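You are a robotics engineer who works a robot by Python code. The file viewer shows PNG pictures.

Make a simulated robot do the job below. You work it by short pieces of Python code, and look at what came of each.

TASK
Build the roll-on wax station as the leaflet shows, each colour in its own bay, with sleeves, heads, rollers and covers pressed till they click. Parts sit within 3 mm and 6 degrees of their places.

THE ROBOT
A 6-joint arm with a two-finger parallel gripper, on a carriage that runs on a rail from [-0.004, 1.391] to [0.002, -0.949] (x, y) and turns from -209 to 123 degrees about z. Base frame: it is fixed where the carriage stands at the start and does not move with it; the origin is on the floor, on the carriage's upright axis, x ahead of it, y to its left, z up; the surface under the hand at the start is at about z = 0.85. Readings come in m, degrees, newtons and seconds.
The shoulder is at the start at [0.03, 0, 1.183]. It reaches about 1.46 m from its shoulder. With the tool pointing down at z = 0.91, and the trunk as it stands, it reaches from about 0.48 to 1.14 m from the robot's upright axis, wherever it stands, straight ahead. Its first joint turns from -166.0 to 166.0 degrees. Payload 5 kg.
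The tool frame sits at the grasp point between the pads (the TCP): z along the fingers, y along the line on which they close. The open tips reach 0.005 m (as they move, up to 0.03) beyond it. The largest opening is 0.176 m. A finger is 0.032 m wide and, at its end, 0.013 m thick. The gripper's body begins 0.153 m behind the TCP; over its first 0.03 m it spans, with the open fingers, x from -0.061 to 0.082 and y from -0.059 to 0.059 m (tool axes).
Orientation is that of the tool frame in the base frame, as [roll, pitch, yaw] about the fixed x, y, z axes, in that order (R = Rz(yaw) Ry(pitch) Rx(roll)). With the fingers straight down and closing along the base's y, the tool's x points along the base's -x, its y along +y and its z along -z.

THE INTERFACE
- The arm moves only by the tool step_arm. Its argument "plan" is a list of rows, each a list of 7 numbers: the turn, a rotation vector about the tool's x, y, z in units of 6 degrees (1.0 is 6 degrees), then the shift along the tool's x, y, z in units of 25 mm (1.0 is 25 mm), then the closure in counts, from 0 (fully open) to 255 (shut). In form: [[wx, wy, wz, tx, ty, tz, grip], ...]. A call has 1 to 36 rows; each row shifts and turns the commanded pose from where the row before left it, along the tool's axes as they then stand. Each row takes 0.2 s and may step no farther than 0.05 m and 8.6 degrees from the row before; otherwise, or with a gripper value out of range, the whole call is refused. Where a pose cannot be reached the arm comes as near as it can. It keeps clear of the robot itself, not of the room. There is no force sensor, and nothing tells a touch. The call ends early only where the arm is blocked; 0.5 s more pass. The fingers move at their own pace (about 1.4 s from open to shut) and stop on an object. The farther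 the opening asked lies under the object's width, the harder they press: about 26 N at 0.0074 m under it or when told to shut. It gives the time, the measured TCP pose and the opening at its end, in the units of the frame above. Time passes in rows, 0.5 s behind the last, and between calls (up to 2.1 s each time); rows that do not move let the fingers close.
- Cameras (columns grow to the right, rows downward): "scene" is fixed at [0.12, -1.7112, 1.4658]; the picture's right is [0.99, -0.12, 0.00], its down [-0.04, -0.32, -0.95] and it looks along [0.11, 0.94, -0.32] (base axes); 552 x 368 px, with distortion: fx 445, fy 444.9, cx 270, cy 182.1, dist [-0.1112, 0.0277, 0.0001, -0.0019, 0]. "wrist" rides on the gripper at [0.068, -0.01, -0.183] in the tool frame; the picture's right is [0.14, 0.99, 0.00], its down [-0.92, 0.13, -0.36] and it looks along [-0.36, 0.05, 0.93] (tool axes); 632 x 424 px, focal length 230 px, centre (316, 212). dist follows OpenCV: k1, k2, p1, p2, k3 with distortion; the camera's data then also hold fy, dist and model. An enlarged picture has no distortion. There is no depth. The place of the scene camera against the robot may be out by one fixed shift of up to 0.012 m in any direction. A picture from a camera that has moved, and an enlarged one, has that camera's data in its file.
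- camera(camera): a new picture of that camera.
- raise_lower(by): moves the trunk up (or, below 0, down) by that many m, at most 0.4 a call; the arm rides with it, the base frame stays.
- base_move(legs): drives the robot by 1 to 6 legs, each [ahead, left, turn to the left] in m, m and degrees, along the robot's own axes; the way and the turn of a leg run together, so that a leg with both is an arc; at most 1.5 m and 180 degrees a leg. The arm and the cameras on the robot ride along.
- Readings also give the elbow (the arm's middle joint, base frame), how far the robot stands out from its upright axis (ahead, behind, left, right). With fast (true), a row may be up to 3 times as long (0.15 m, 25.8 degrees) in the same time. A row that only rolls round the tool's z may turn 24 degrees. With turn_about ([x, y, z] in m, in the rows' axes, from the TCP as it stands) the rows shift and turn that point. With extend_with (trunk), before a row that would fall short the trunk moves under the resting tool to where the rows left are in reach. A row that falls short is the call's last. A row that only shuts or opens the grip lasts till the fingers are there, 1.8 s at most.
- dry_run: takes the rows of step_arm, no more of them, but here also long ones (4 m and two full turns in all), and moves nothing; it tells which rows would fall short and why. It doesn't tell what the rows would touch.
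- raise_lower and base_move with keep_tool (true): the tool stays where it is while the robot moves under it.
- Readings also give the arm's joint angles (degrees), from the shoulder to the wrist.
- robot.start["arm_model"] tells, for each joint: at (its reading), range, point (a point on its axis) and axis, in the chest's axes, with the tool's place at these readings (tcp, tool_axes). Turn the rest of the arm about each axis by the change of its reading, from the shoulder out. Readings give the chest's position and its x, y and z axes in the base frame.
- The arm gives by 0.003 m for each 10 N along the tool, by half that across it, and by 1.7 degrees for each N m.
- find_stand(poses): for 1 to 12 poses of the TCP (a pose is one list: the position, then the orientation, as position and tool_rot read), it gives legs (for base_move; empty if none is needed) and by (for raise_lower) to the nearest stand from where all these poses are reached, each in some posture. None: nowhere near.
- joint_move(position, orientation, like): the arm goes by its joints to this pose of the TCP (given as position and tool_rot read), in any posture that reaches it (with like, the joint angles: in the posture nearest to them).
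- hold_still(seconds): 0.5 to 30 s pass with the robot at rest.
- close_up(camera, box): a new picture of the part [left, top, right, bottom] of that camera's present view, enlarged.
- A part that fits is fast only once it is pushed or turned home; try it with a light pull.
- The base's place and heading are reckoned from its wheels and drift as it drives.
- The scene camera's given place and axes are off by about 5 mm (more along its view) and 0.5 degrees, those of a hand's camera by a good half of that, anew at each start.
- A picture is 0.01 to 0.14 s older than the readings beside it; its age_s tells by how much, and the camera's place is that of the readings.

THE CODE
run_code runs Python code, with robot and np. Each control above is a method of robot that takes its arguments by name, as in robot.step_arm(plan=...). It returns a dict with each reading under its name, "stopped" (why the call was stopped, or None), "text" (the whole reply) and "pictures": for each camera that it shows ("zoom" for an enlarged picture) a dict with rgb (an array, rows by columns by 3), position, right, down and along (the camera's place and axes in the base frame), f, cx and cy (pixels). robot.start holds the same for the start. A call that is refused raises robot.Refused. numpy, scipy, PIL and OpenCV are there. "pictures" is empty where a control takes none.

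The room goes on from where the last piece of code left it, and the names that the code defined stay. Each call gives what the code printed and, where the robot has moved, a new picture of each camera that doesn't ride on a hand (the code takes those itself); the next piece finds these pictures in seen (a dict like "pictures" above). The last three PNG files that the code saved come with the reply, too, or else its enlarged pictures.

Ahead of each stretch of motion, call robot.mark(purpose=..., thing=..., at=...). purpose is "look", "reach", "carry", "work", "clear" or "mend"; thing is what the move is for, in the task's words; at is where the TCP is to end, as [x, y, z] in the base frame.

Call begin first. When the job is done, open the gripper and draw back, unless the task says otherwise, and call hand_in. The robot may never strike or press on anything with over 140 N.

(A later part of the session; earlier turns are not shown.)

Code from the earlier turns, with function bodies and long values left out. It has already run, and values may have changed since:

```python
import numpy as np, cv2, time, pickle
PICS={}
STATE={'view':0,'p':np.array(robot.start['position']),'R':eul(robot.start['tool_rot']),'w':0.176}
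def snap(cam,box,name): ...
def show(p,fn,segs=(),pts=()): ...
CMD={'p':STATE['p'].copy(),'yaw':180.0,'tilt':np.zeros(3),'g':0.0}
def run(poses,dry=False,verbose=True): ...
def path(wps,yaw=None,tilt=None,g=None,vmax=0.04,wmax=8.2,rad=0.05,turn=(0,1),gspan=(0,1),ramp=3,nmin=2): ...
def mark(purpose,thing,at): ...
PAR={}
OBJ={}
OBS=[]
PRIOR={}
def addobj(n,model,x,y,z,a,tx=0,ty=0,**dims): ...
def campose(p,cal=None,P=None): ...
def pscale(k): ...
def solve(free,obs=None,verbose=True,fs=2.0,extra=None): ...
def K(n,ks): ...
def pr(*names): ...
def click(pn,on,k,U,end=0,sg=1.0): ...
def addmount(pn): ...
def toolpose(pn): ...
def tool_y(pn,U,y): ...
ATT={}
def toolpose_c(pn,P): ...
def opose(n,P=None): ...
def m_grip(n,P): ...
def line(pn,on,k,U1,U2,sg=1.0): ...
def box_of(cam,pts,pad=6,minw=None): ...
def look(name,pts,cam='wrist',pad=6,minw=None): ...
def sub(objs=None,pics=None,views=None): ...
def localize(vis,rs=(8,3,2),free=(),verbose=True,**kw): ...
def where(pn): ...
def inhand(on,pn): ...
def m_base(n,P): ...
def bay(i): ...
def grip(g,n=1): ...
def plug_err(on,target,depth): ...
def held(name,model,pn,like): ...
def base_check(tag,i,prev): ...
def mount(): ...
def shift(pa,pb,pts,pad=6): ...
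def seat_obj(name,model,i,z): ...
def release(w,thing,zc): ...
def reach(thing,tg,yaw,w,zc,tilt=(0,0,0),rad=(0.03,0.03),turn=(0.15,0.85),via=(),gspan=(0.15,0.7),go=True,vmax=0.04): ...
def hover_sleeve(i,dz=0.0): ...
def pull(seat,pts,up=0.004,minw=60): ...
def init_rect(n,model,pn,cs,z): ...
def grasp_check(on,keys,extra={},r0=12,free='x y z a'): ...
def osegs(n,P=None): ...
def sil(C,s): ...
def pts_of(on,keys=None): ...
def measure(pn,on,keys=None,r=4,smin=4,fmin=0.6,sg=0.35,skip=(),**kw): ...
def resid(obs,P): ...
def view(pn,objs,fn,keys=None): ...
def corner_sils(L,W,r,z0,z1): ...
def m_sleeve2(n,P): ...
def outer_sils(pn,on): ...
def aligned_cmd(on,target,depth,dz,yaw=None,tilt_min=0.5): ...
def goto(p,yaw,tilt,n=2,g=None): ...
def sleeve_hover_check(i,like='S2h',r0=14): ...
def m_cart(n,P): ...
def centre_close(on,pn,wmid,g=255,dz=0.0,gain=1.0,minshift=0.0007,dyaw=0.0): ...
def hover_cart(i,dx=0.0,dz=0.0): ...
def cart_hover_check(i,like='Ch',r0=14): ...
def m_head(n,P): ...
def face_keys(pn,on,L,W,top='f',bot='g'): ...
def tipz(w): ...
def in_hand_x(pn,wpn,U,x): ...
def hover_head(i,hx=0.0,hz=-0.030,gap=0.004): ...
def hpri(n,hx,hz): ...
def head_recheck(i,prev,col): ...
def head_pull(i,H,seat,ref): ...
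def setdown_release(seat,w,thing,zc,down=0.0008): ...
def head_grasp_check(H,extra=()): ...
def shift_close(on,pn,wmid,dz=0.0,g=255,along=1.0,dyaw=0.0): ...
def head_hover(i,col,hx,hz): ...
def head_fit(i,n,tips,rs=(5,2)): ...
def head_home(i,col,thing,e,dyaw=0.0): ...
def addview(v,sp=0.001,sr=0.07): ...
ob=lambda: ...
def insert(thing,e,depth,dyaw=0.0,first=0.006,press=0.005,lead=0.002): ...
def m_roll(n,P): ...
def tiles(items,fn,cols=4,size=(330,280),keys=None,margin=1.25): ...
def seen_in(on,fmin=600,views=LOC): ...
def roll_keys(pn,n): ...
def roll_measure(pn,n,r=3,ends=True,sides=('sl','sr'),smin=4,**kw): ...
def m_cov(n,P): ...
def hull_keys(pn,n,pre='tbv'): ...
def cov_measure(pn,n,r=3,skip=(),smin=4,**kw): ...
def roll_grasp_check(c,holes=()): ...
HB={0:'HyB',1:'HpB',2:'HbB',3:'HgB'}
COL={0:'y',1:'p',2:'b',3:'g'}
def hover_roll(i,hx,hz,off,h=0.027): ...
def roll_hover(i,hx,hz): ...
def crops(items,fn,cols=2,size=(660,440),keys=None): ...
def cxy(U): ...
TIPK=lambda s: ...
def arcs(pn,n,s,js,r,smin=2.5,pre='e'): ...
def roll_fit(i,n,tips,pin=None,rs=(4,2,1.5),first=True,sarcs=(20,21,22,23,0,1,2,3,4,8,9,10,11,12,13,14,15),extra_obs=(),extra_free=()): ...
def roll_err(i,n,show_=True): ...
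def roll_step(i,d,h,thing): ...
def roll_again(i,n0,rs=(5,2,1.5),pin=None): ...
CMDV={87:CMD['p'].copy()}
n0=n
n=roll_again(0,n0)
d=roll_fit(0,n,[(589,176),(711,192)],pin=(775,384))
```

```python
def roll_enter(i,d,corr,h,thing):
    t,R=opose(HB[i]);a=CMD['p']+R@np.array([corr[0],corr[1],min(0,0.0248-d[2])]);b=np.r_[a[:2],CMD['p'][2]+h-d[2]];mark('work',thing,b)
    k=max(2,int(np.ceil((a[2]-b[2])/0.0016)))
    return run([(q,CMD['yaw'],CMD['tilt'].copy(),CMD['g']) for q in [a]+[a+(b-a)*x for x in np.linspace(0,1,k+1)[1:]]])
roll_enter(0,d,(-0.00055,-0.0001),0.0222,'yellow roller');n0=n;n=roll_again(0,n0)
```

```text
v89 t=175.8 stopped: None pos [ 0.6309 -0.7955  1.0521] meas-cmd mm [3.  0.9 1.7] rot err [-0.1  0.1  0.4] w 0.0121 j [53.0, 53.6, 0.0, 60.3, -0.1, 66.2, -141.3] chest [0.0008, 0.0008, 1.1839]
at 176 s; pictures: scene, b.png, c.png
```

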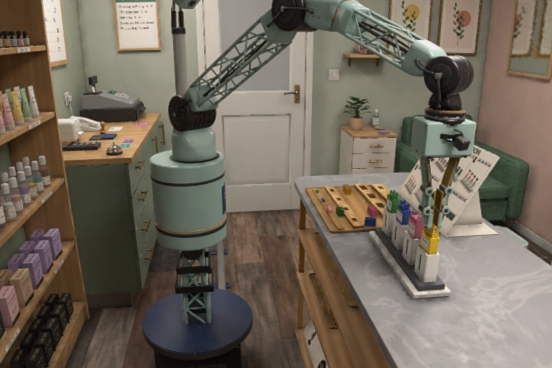

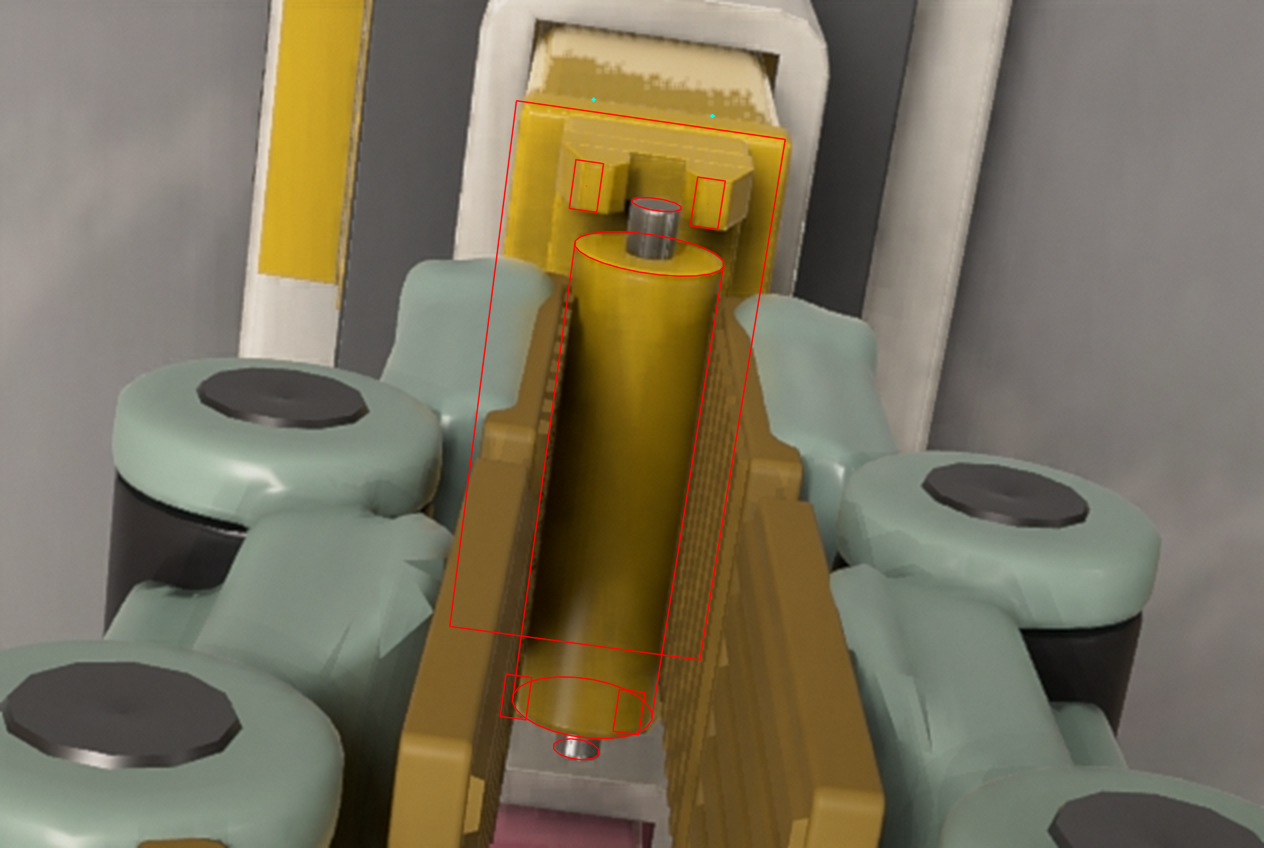

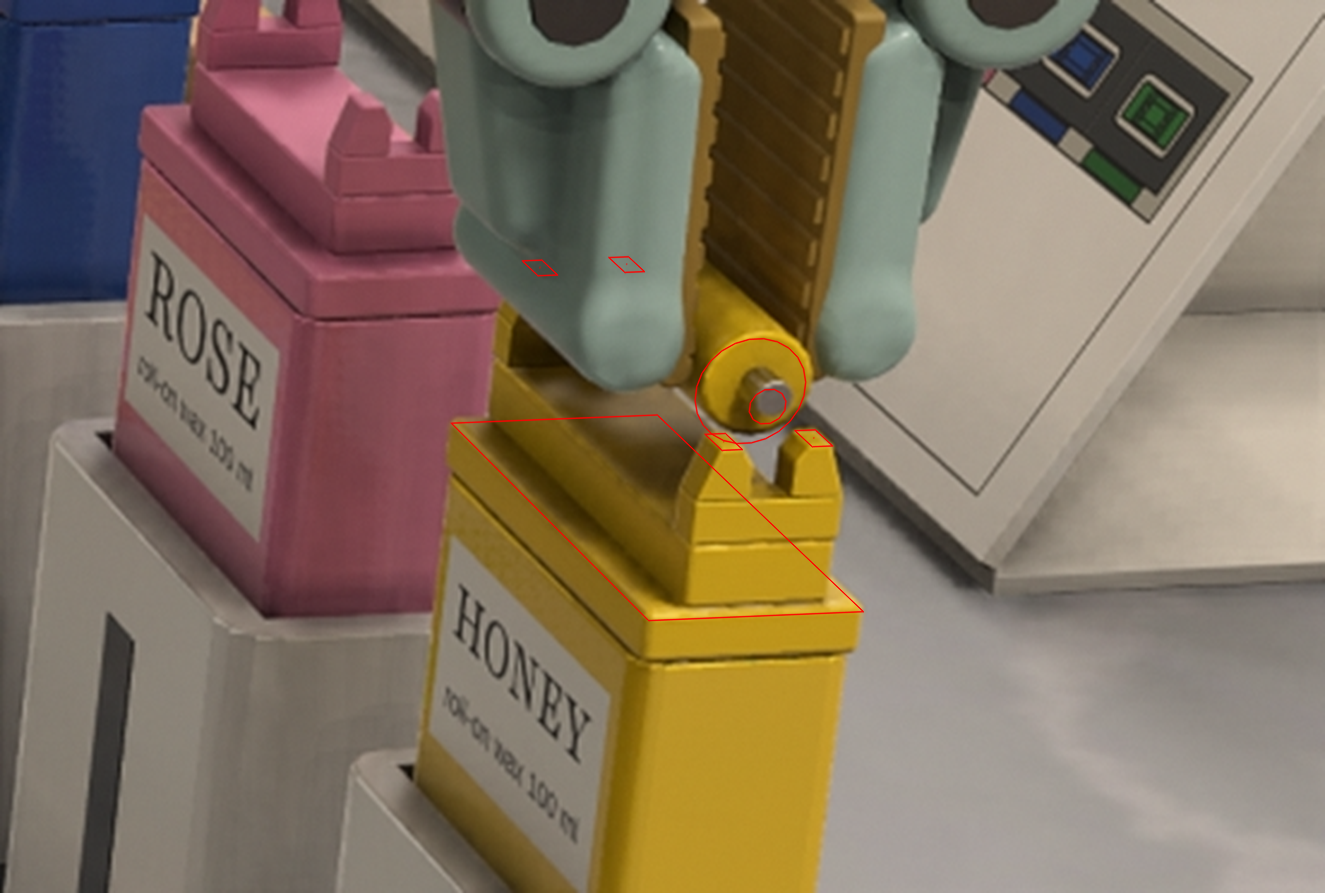

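```python
OBS[:]=[o for o in OBS if PICS[o['p']].view!=89]
d=roll_fit(0,n,[(592,186),(714,202)],pin=(771,399))
```

```text
n 108 median px 0.22 rms 0.61 bad [('w89c', 'SB0', 'i-l', [1.5, 1.2]), ('w84a', 'HyB', 't++i', [-1.4, -1.3]), ('w84a', 'HyB', 't+-e', [-1.5, -1.6]), ('s87a', 'HyB', 'f+w', [-0.4, -1.6])]
['t-+o', 't-+e', 't-+n', 't--o', 't--e', 't--n', 'g-l', 'f-l', 'g-l', 'v-l', 'v-w'] 24 15
Ry89 x=-1.40(0.06) y=0.10(0.05) z=-25.38(0.16) a=-0.08(0.13) tx=0.00 ty=-0.87(0.18)
HyB x=630.46(0.02) y=-796.87(0.02) z=1002.37(0.03) a=88.34(0.03) tx=0.12(0.05) ty=0.11(0.08)
w89 tool [ 630.1 -797.3 1051.4] minus cmd [ 2.2 -0.9  1.1] rot [ 0.03 -0.11  0.45]
roller in head frame mm (along, across, up) [ 1.01  0.2  23.69] yaw 0.03 pitch -0.96
at 176 s; pictures: a.png
```

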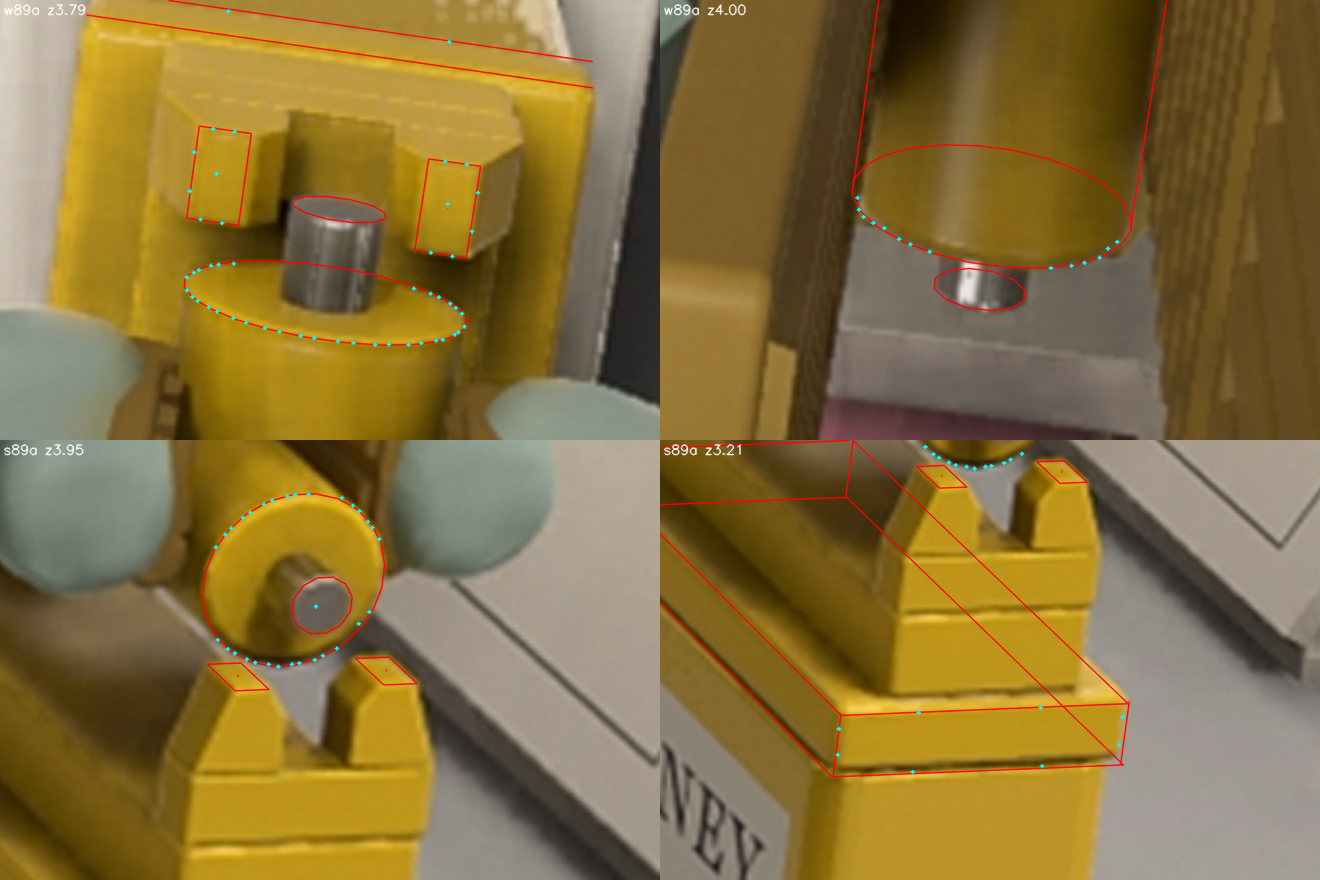

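```python
t,R=opose('HyB');a=CMD['p']+[0,0,0.0026];b=a+R@np.array([-0.0006,0,0]);c=b-[0,0,0.0003];mark('mend','yellow roller',c)
run([(q,CMD['yaw'],CMD['tilt'].copy(),CMD['g']) for q in(a,b,c)]);n0=n;n=roll_again(0,n0)
V=STATE['view'];pA=PICS['w%da'%V];sA=PICS['s%da'%V]
r=robot.hold_still(seconds=1.0);print(r['position'],STATE['p'])
H='HyB';t=opose(H)[0];look('wtest',np.array([t+[x,y,z] for x in(-.012,.012) for y in(-.026,.026) for z in(0,0.028)]));look('stest',np.r_[pts_of('CB0',['o']),[opose('CB0')[0]+[0,0,0.04]]],'scene',minw=56,pad=2)
print('wrist',shift('w%da'%V,'wtest',pts_of(H,['t-'])),'scene',shift('s%da'%V,'stest',pts_of(n,['e+'])))
```

```text
v90 t=176.5 stopped: None pos [ 0.6313 -0.7979  1.0517] meas-cmd mm [ 3.4 -0.9 -1. ] rot err [-0.2   0.11  0.4 ] w 0.0121 j [53.0, 53.5, 0.0, 60.2, -0.2, 66.1, -141.3] chest [0.0009, 0.0006, 1.1838]
[0.6313, -0.7979, 1.0518] [ 0.6313 -0.7979  1.0517]
wrist (array([-0.  , -0.01]), 0.99) scene (array([ 0.01, -0.18]), 0.94)
at 178 s; pictures: scene, b.png, c.png
```

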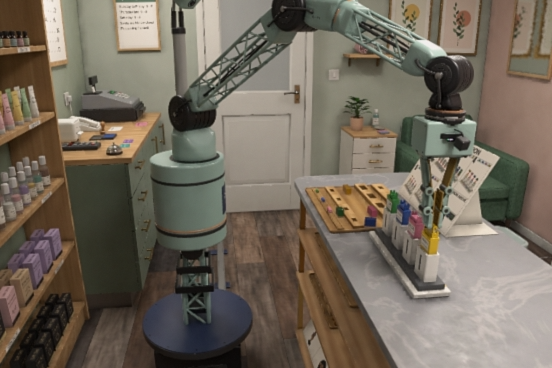

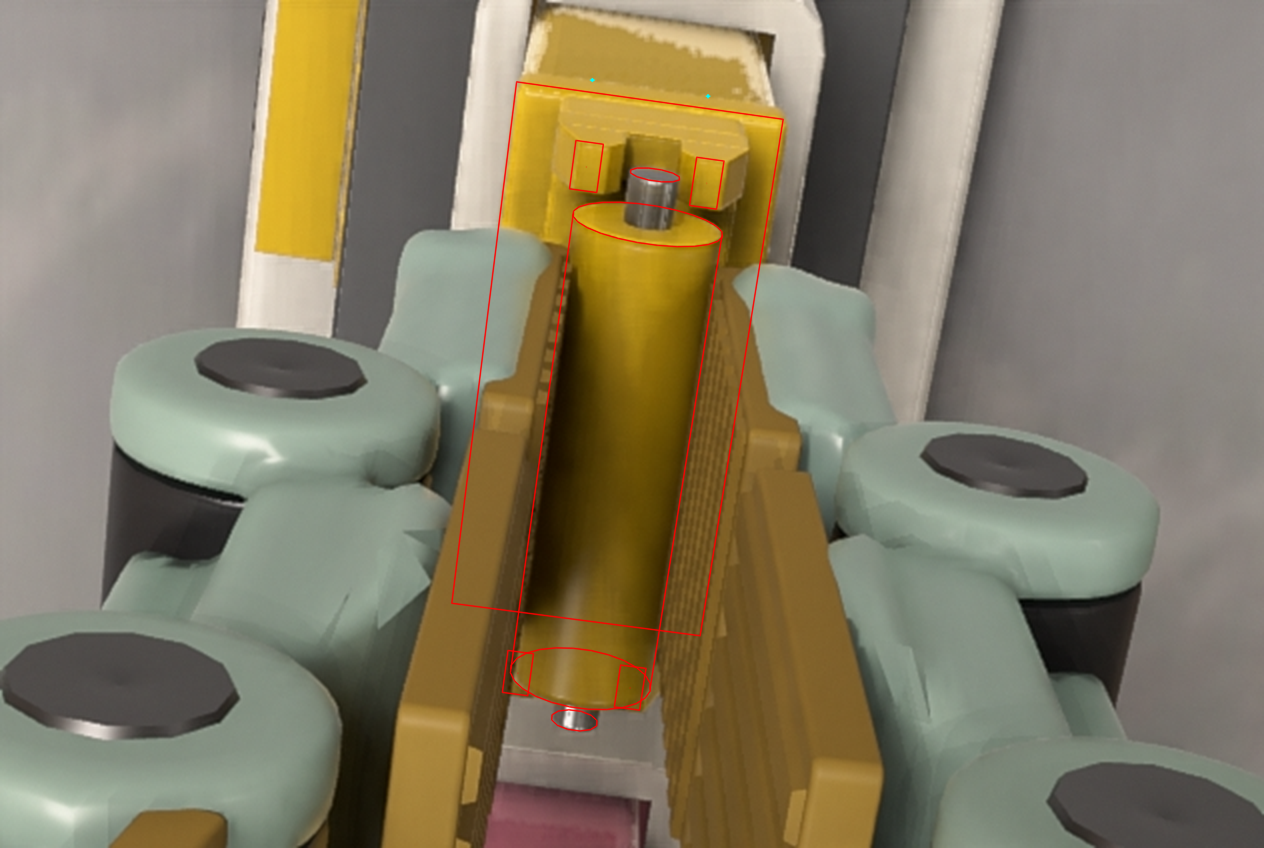

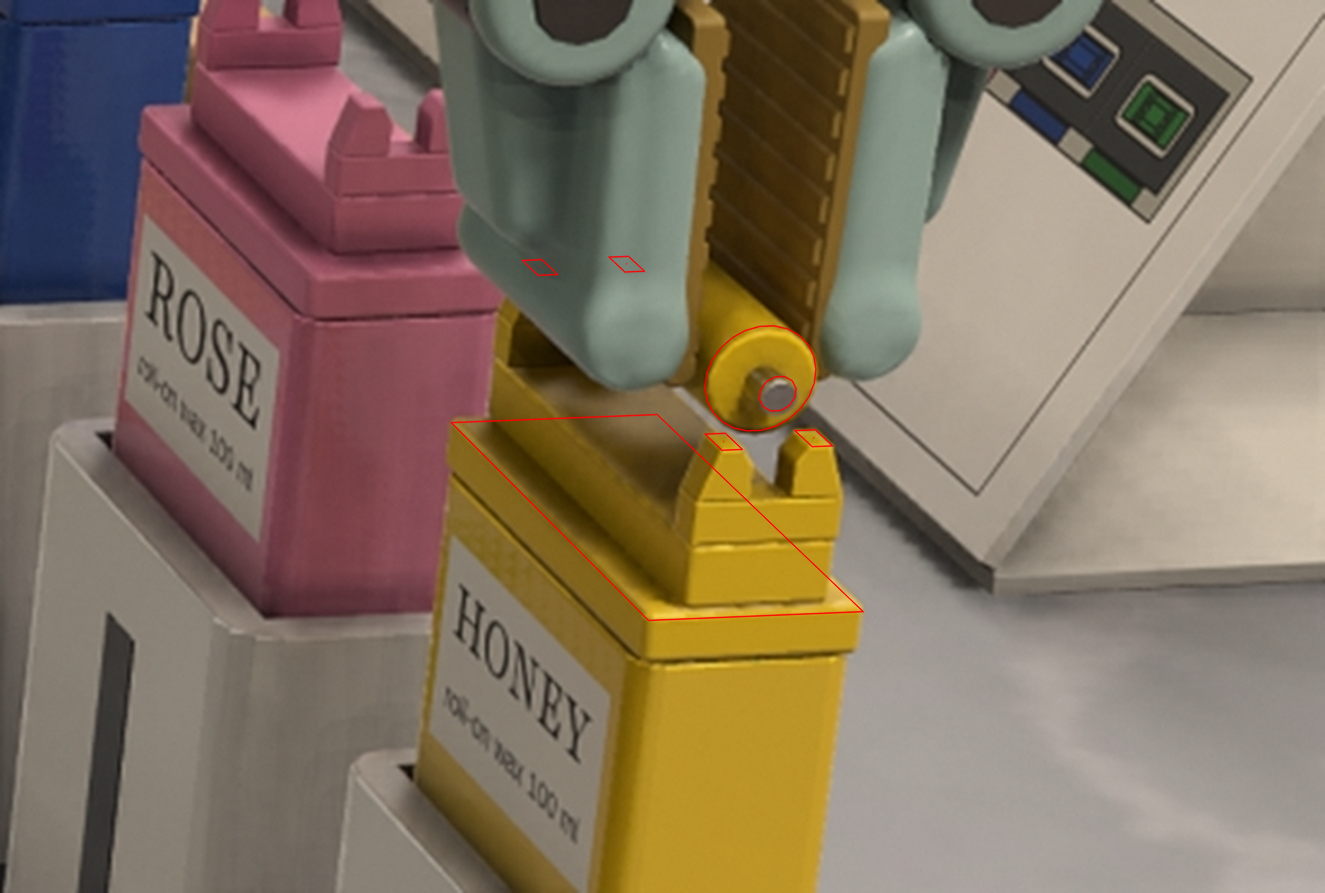

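```python
OBS[:]=[o for o in OBS if PICS[o['p']].view!=90]
d=roll_fit(0,n,[(587,167),(708,183)],pin=(777,396))
print({v:(CMDV[v]*1000).round(2) for v in CMDV})
```

```text
n 122 median px 0.23 rms 0.61 bad [('w84a', 'HyB', 't++i', [-1.5, -1.3]), ('w84a', 'HyB', 't++e', [1.4, 1.4]), ('w84a', 'HyB', 't+-e', [-1.6, -1.7]), ('s87a', 'HyB', 'f+w', [-0.3, -1.6])]
['t-+o', 't-+e', 't-+n', 't--o', 't--e', 't--n', 'g-l', 'f-l', 'g-l', 'v-l', 'v-w'] 24 16
Ry90 x=-1.42(0.06) y=0.14(0.04) z=-25.46(0.16) a=-0.22(0.12) tx=0.00 ty=-0.81(0.19)
HyB x=630.46(0.02) y=-796.85(0.02) z=1002.38(0.03) a=88.34(0.03) tx=0.16(0.05) ty=0.11(0.07)
w90 tool [ 630.2 -798.3 1052.1] minus cmd [ 2.3 -1.3 -0.6] rot [-0.09 -0.03  0.29]
roller in head frame mm (along, across, up) [ 0.03  0.08 24.21] yaw -0.27 pitch -1.05
{87: array([ 628.1 , -796.59, 1055.8 ]), 88: array([ 627.83, -795.83, 1053.72]), 89: array([ 627.91, -796.38, 1050.37]), 90: array([ 627.9 , -796.98, 1052.66])}
at 178 s; pictures: a.png
```

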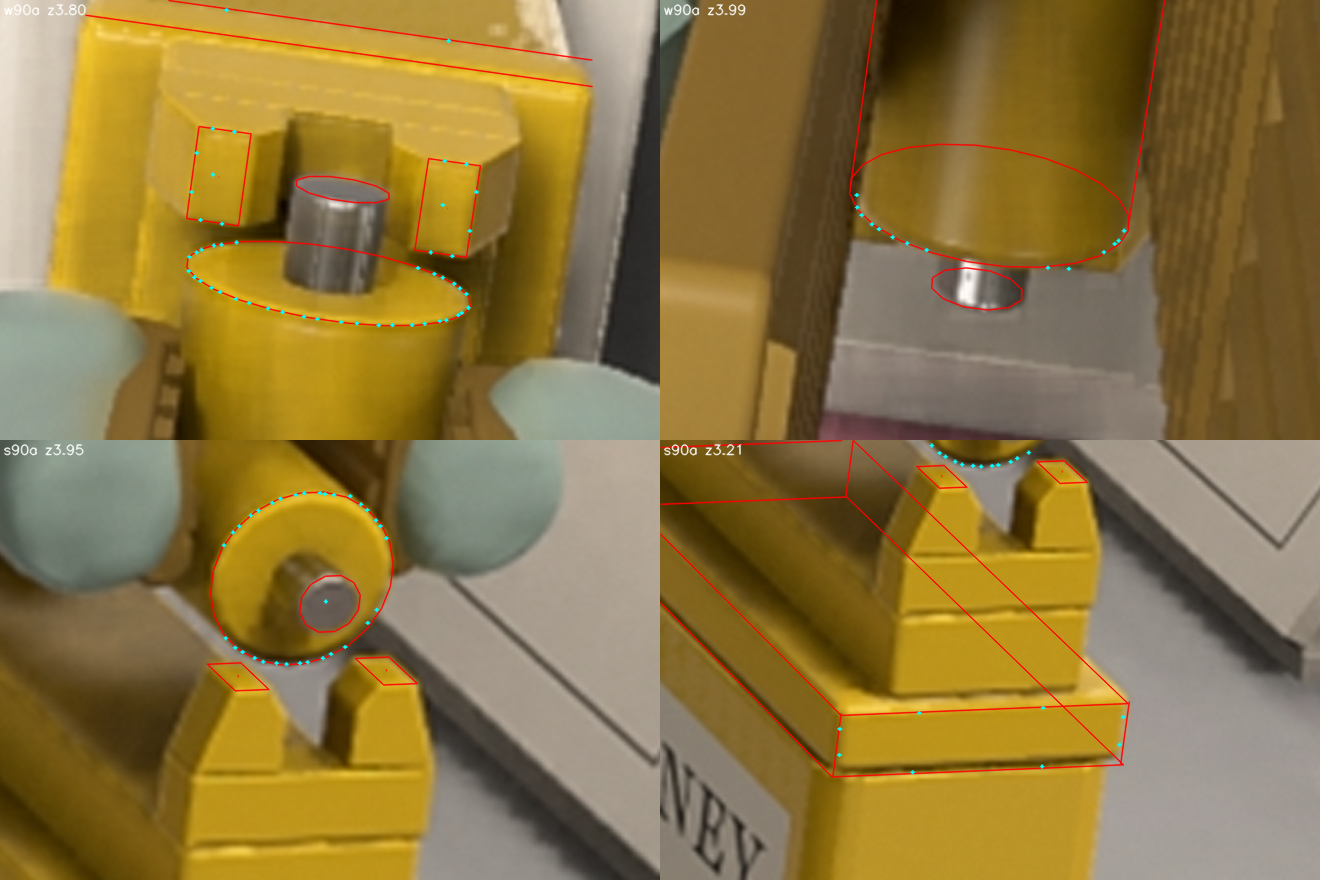

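```python
seat=CMD['p']-[0,0,d[2]-0.0146];mark('work','yellow roller',seat)
zs=[CMD['p'][2]-x for x in(0.0012,0.0028,0.0048)]
run([(np.r_[CMD['p'][:2],z],CMD['yaw'],CMD['tilt'].copy(),CMD['g']) for z in zs])
s=shift('s90a',look('s91a',np.r_[pts_of('CB0',['o']),[opose('CB0')[0]+[0,0,0.04]]],'scene',minw=56,pad=2).name,np.array([opose(n)[0]+[x,y,z] for x in(-.002,.002) for y in(-0.02,) for z in(0.001,0.006)]),pad=3);print(s)
show('s91a','c.png')
```

```text
v91 t=178.5 stopped: None pos [ 0.6303 -0.7965  1.046 ] meas-cmd mm [ 2.4  0.5 -1.9] rot err [-0.1  0.1  0.4] w 0.0121 j [53.0, 53.7, 0.0, 60.4, -0.2, 65.8, -141.3] chest [0.0009, 0.0006, 1.1838]
(array([-2.28, -3.64]), 0.56)
at 178 s; pictures: scene, c.png
```

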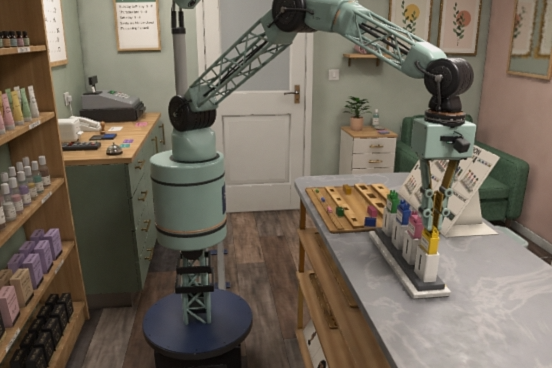

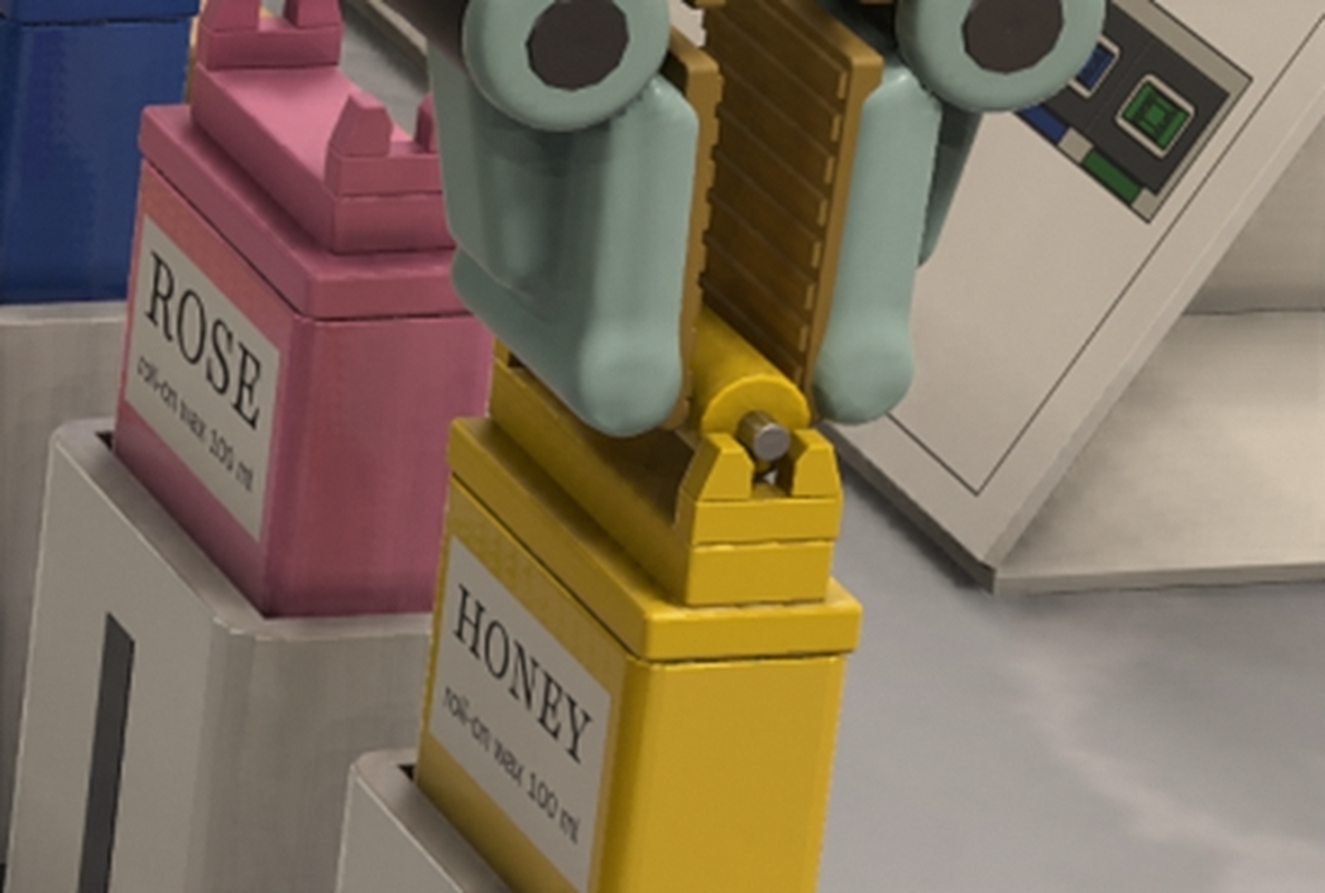

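```python
def sshot(i,name): return look(name,np.r_[pts_of('CB%d'%i,['o']),[opose('CB%d'%i)[0]+[0,0,0.04]]],'scene',minw=56,pad=2)
def pin_crops(i,names,fn,mm=32):
    H=HB[i];t,R=opose(H);L=PAR['Lb.'+COL[i]]/2;addobj('R%sB'%COL[i],m_roll,*(t+R@[0,0,0.0146]),PAR[H+'.a'])
    crops([(s,[H,'R%sB'%COL[i]],t+R@[-L,0,0.014],mm,['t-','k-']) for s in names],fn)
run(path([seat],vmax=0.003,ramp=1));sshot(0,'s92a')
run(path([seat-[0,0,0.006]],vmax=0.004,ramp=2));sshot(0,'s93a')
pin_crops(0,['s91a','s92a','s93a'],'a.png');show('s93a','c.png')
```

```text
v92 t=179.1 stopped: None pos [ 0.6304 -0.7967  1.0419] meas-cmd mm [ 2.5  0.3 -1.1] rot err [-0.1  0.1  0.4] w 0.0121 j [53.0, 53.9, 0.0, 60.7, -0.1, 65.4, -141.3] chest [0.0008, 0.0007, 1.1838]
v93 t=179.9 stopped: None pos [ 0.6306 -0.797   1.0419] meas-cmd mm [ 2.7 -0.   4.9] rot err [-0.21 -0.19  0.4 ] w 0.0121 j [53.0, 53.9, 0.0, 60.7, -0.1, 65.3, -141.3] chest [0.0005, 0.0011, 1.1839]
at 180 s; pictures: scene, a.png, c.png
```

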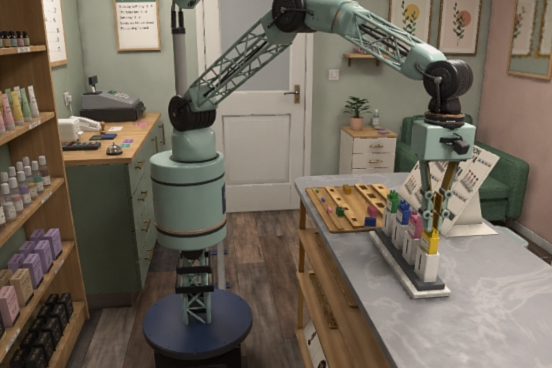

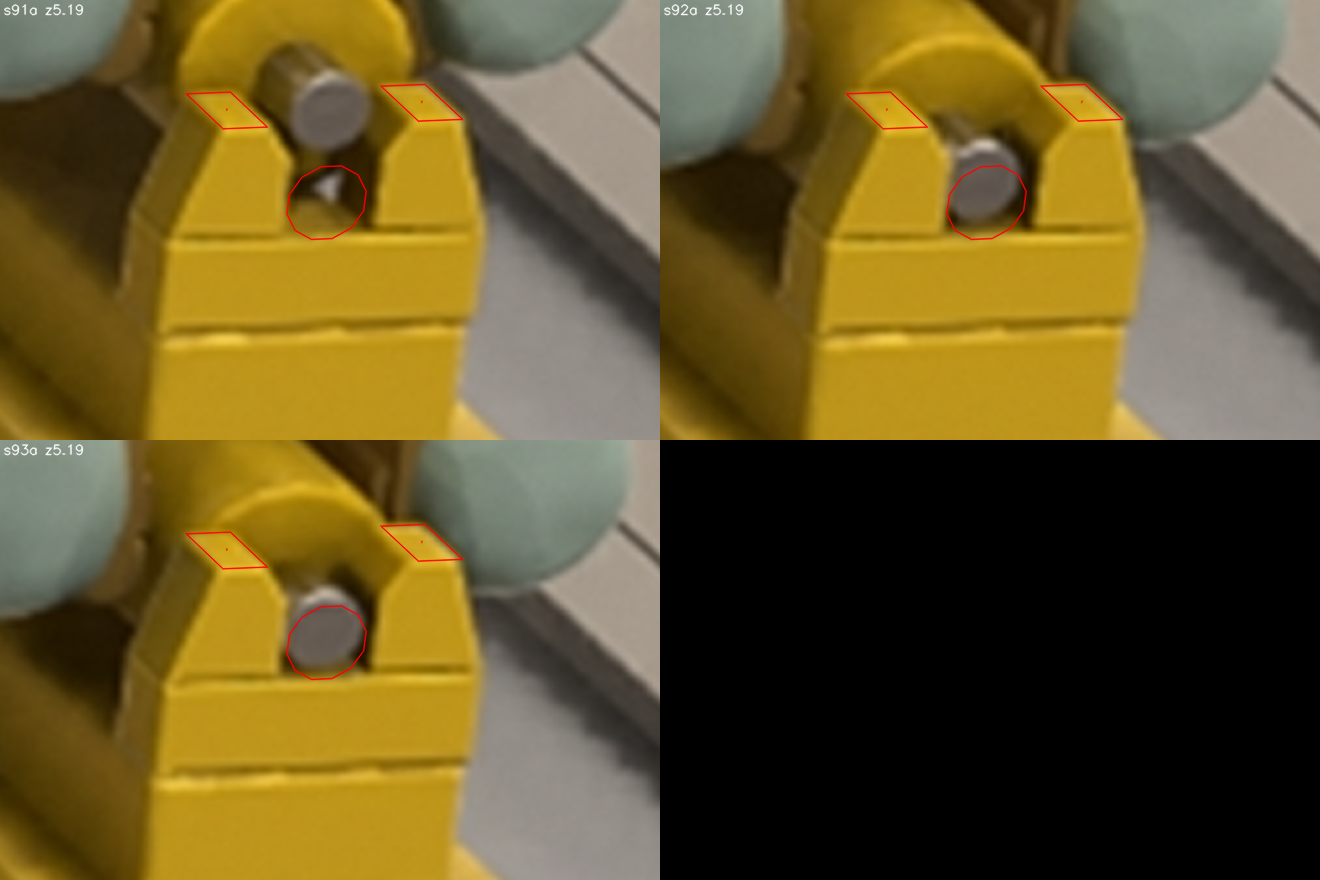

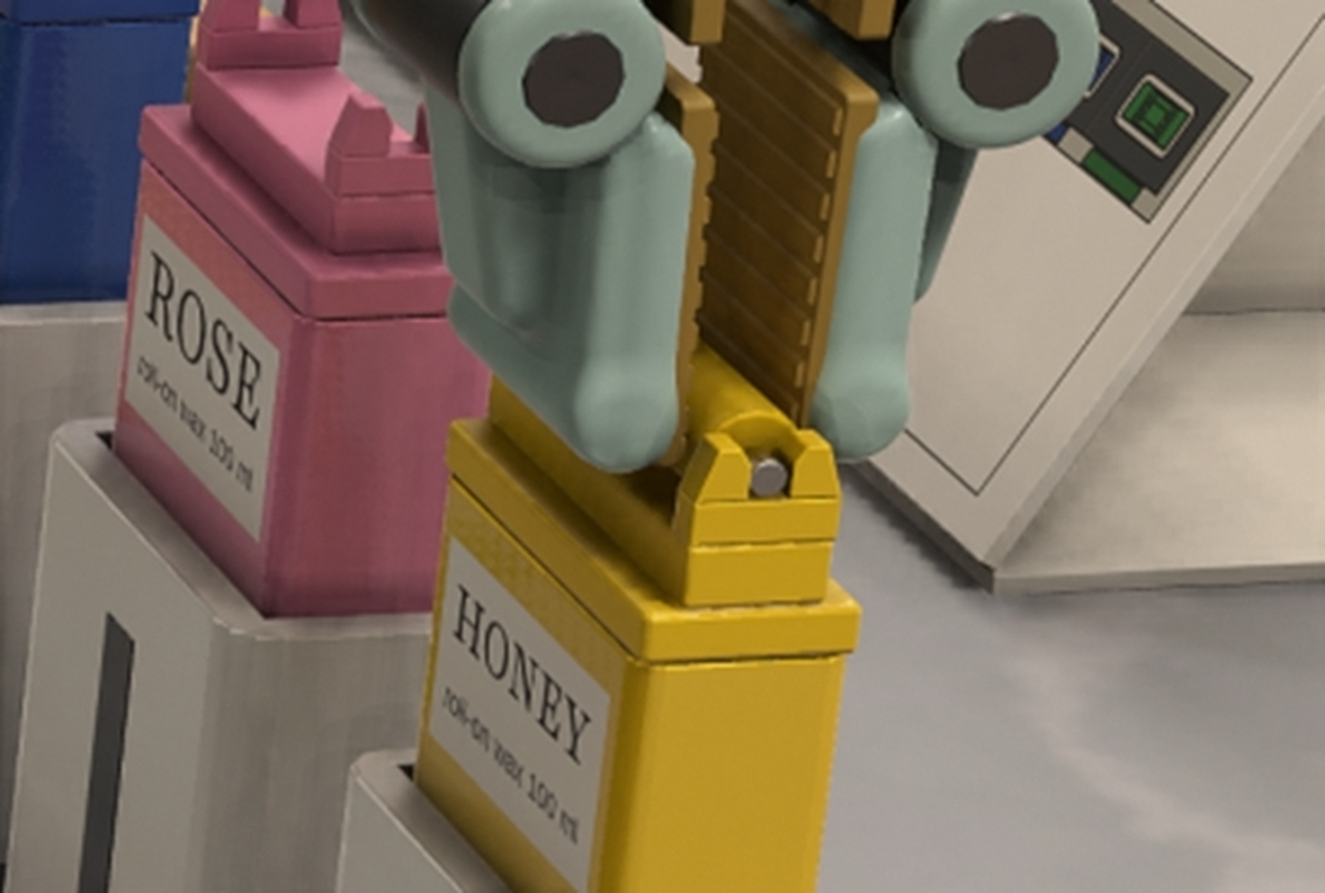

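```python
def lab_pts(i):
    t,R=opose('CB%d'%i);return [t+R@[x,0.012,z] for x in(-0.015,0.015) for z in(-0.012,-0.022)]
run(path([seat+[0,0,0.0035]],vmax=0.005,ramp=2));sshot(0,'s94a')
print('label',shift('s93a','s94a',lab_pts(0),pad=2))
pin_crops(0,['s92a','s93a','s94a'],'a.png');show('s94a','c.png')
```

```text
v94 t=180.9 stopped: None pos [ 0.6313 -0.797   1.0454] meas-cmd mm [ 3.4 -0.  -1.1] rot err [-0.09  0.2   0.4 ] w 0.0121 j [53.0, 53.8, 0.0, 60.6, -0.2, 65.6, -141.3] chest [0.0009, 0.0006, 1.1837]
label (array([0.11, 2.39]), 0.89)
at 181 s; pictures: scene, a.png, c.png
```

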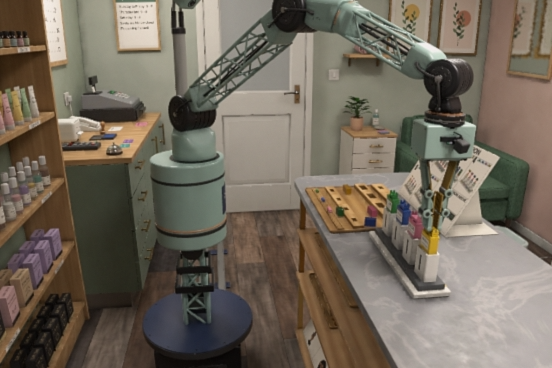

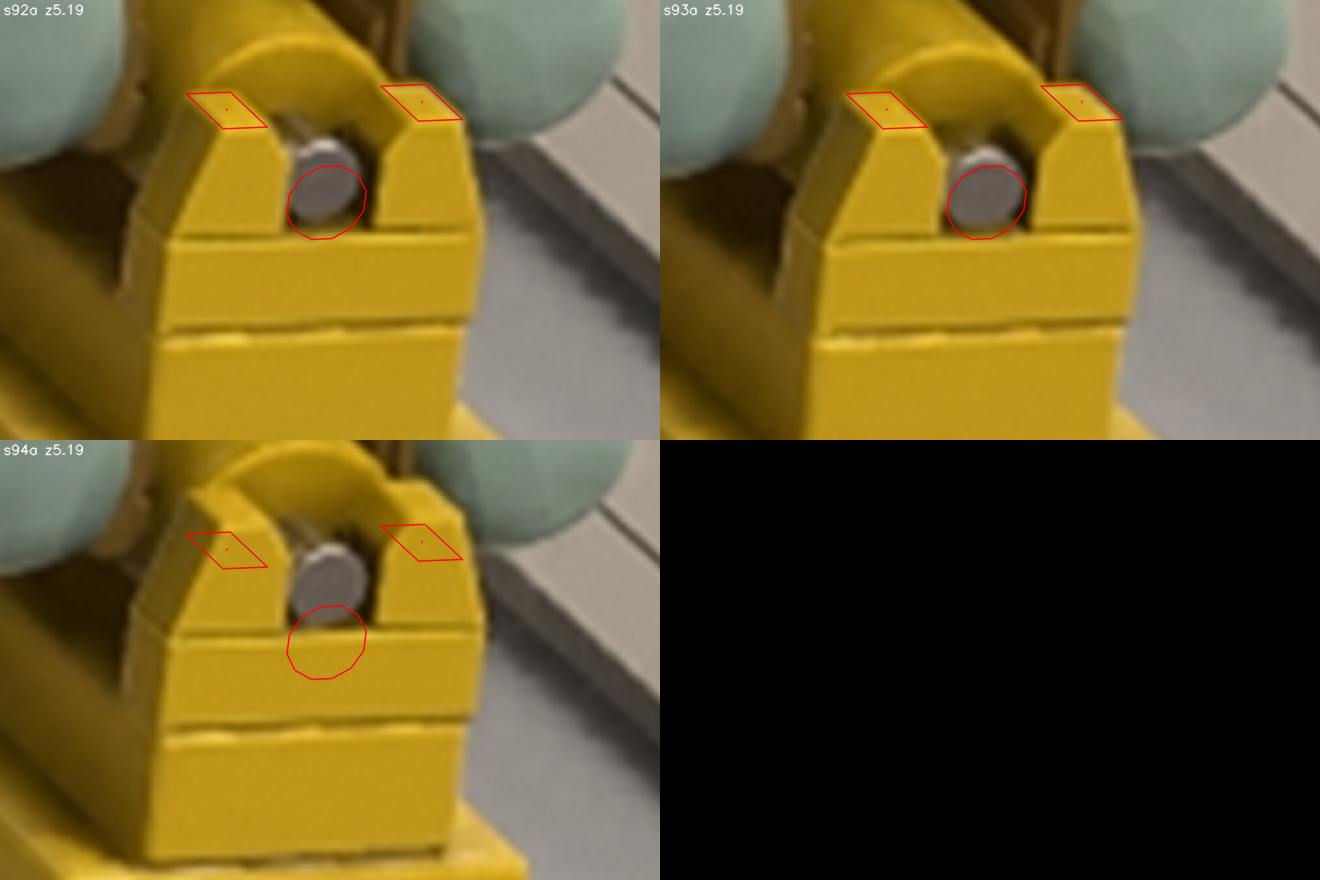

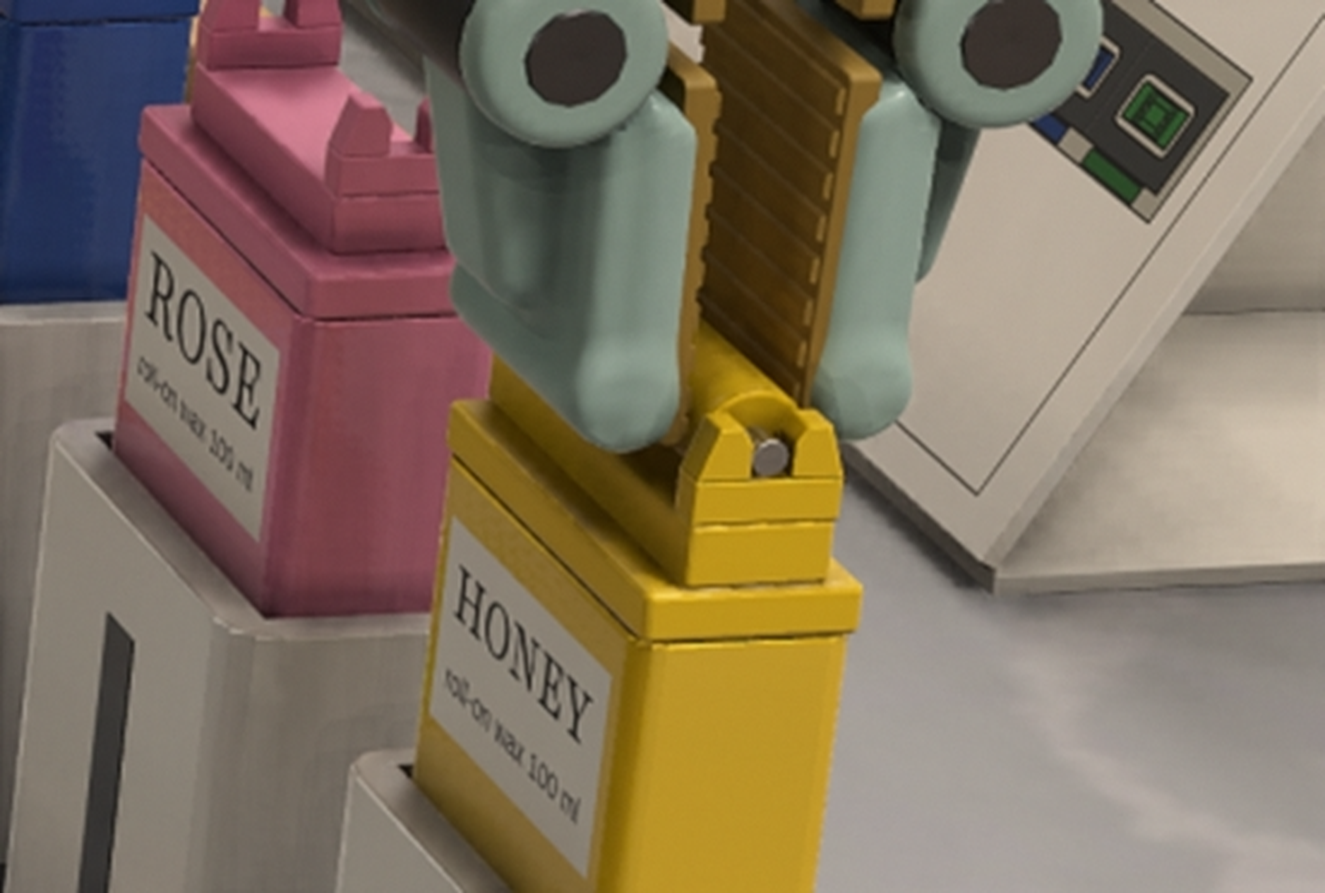

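```python
setdown_release(seat,0.021,'yellow roller',1.065,down=0.0)
def seated_shots(i):
    V=STATE['view'];w='w%d'%V;t=opose(HB[i])[0];snap('wrist',None,w);addview(V)
    look(w+'a',np.array([t+[x,y,z] for x in(-.012,.012) for y in(-.026,.026) for z in(0,0.028)]));sshot(i,'s%da'%V);look(w+'c',pts_of('SB%d'%i,['o-l']),minw=100)
    if i>0: look(w+'b',pts_of(HB[i-1],['f','t']))
    view(w+'a',[HB[i]],'b.png',['f','t']);view('s%da'%V,[HB[i]],'c.png',['t']);return V
V=seated_shots(0);look('w%dp'%V,pts_of('HpB',['f','t']));view('w%dp'%V,['HpB'],'a.png',['f','t'])
```

```text
v95 t=182.3 stopped: None pos [ 0.6307 -0.7969  1.0421] meas-cmd mm [ 2.8  0.1 -0.9] rot err [0.01 0.2  0.4 ] w 0.0207 j [53.0, 53.9, 0.0, 60.6, -0.2, 65.4, -141.3] chest [0.0008, 0.0007, 1.1838]
at 182 s; pictures: scene, b.png, c.png, a.png
```

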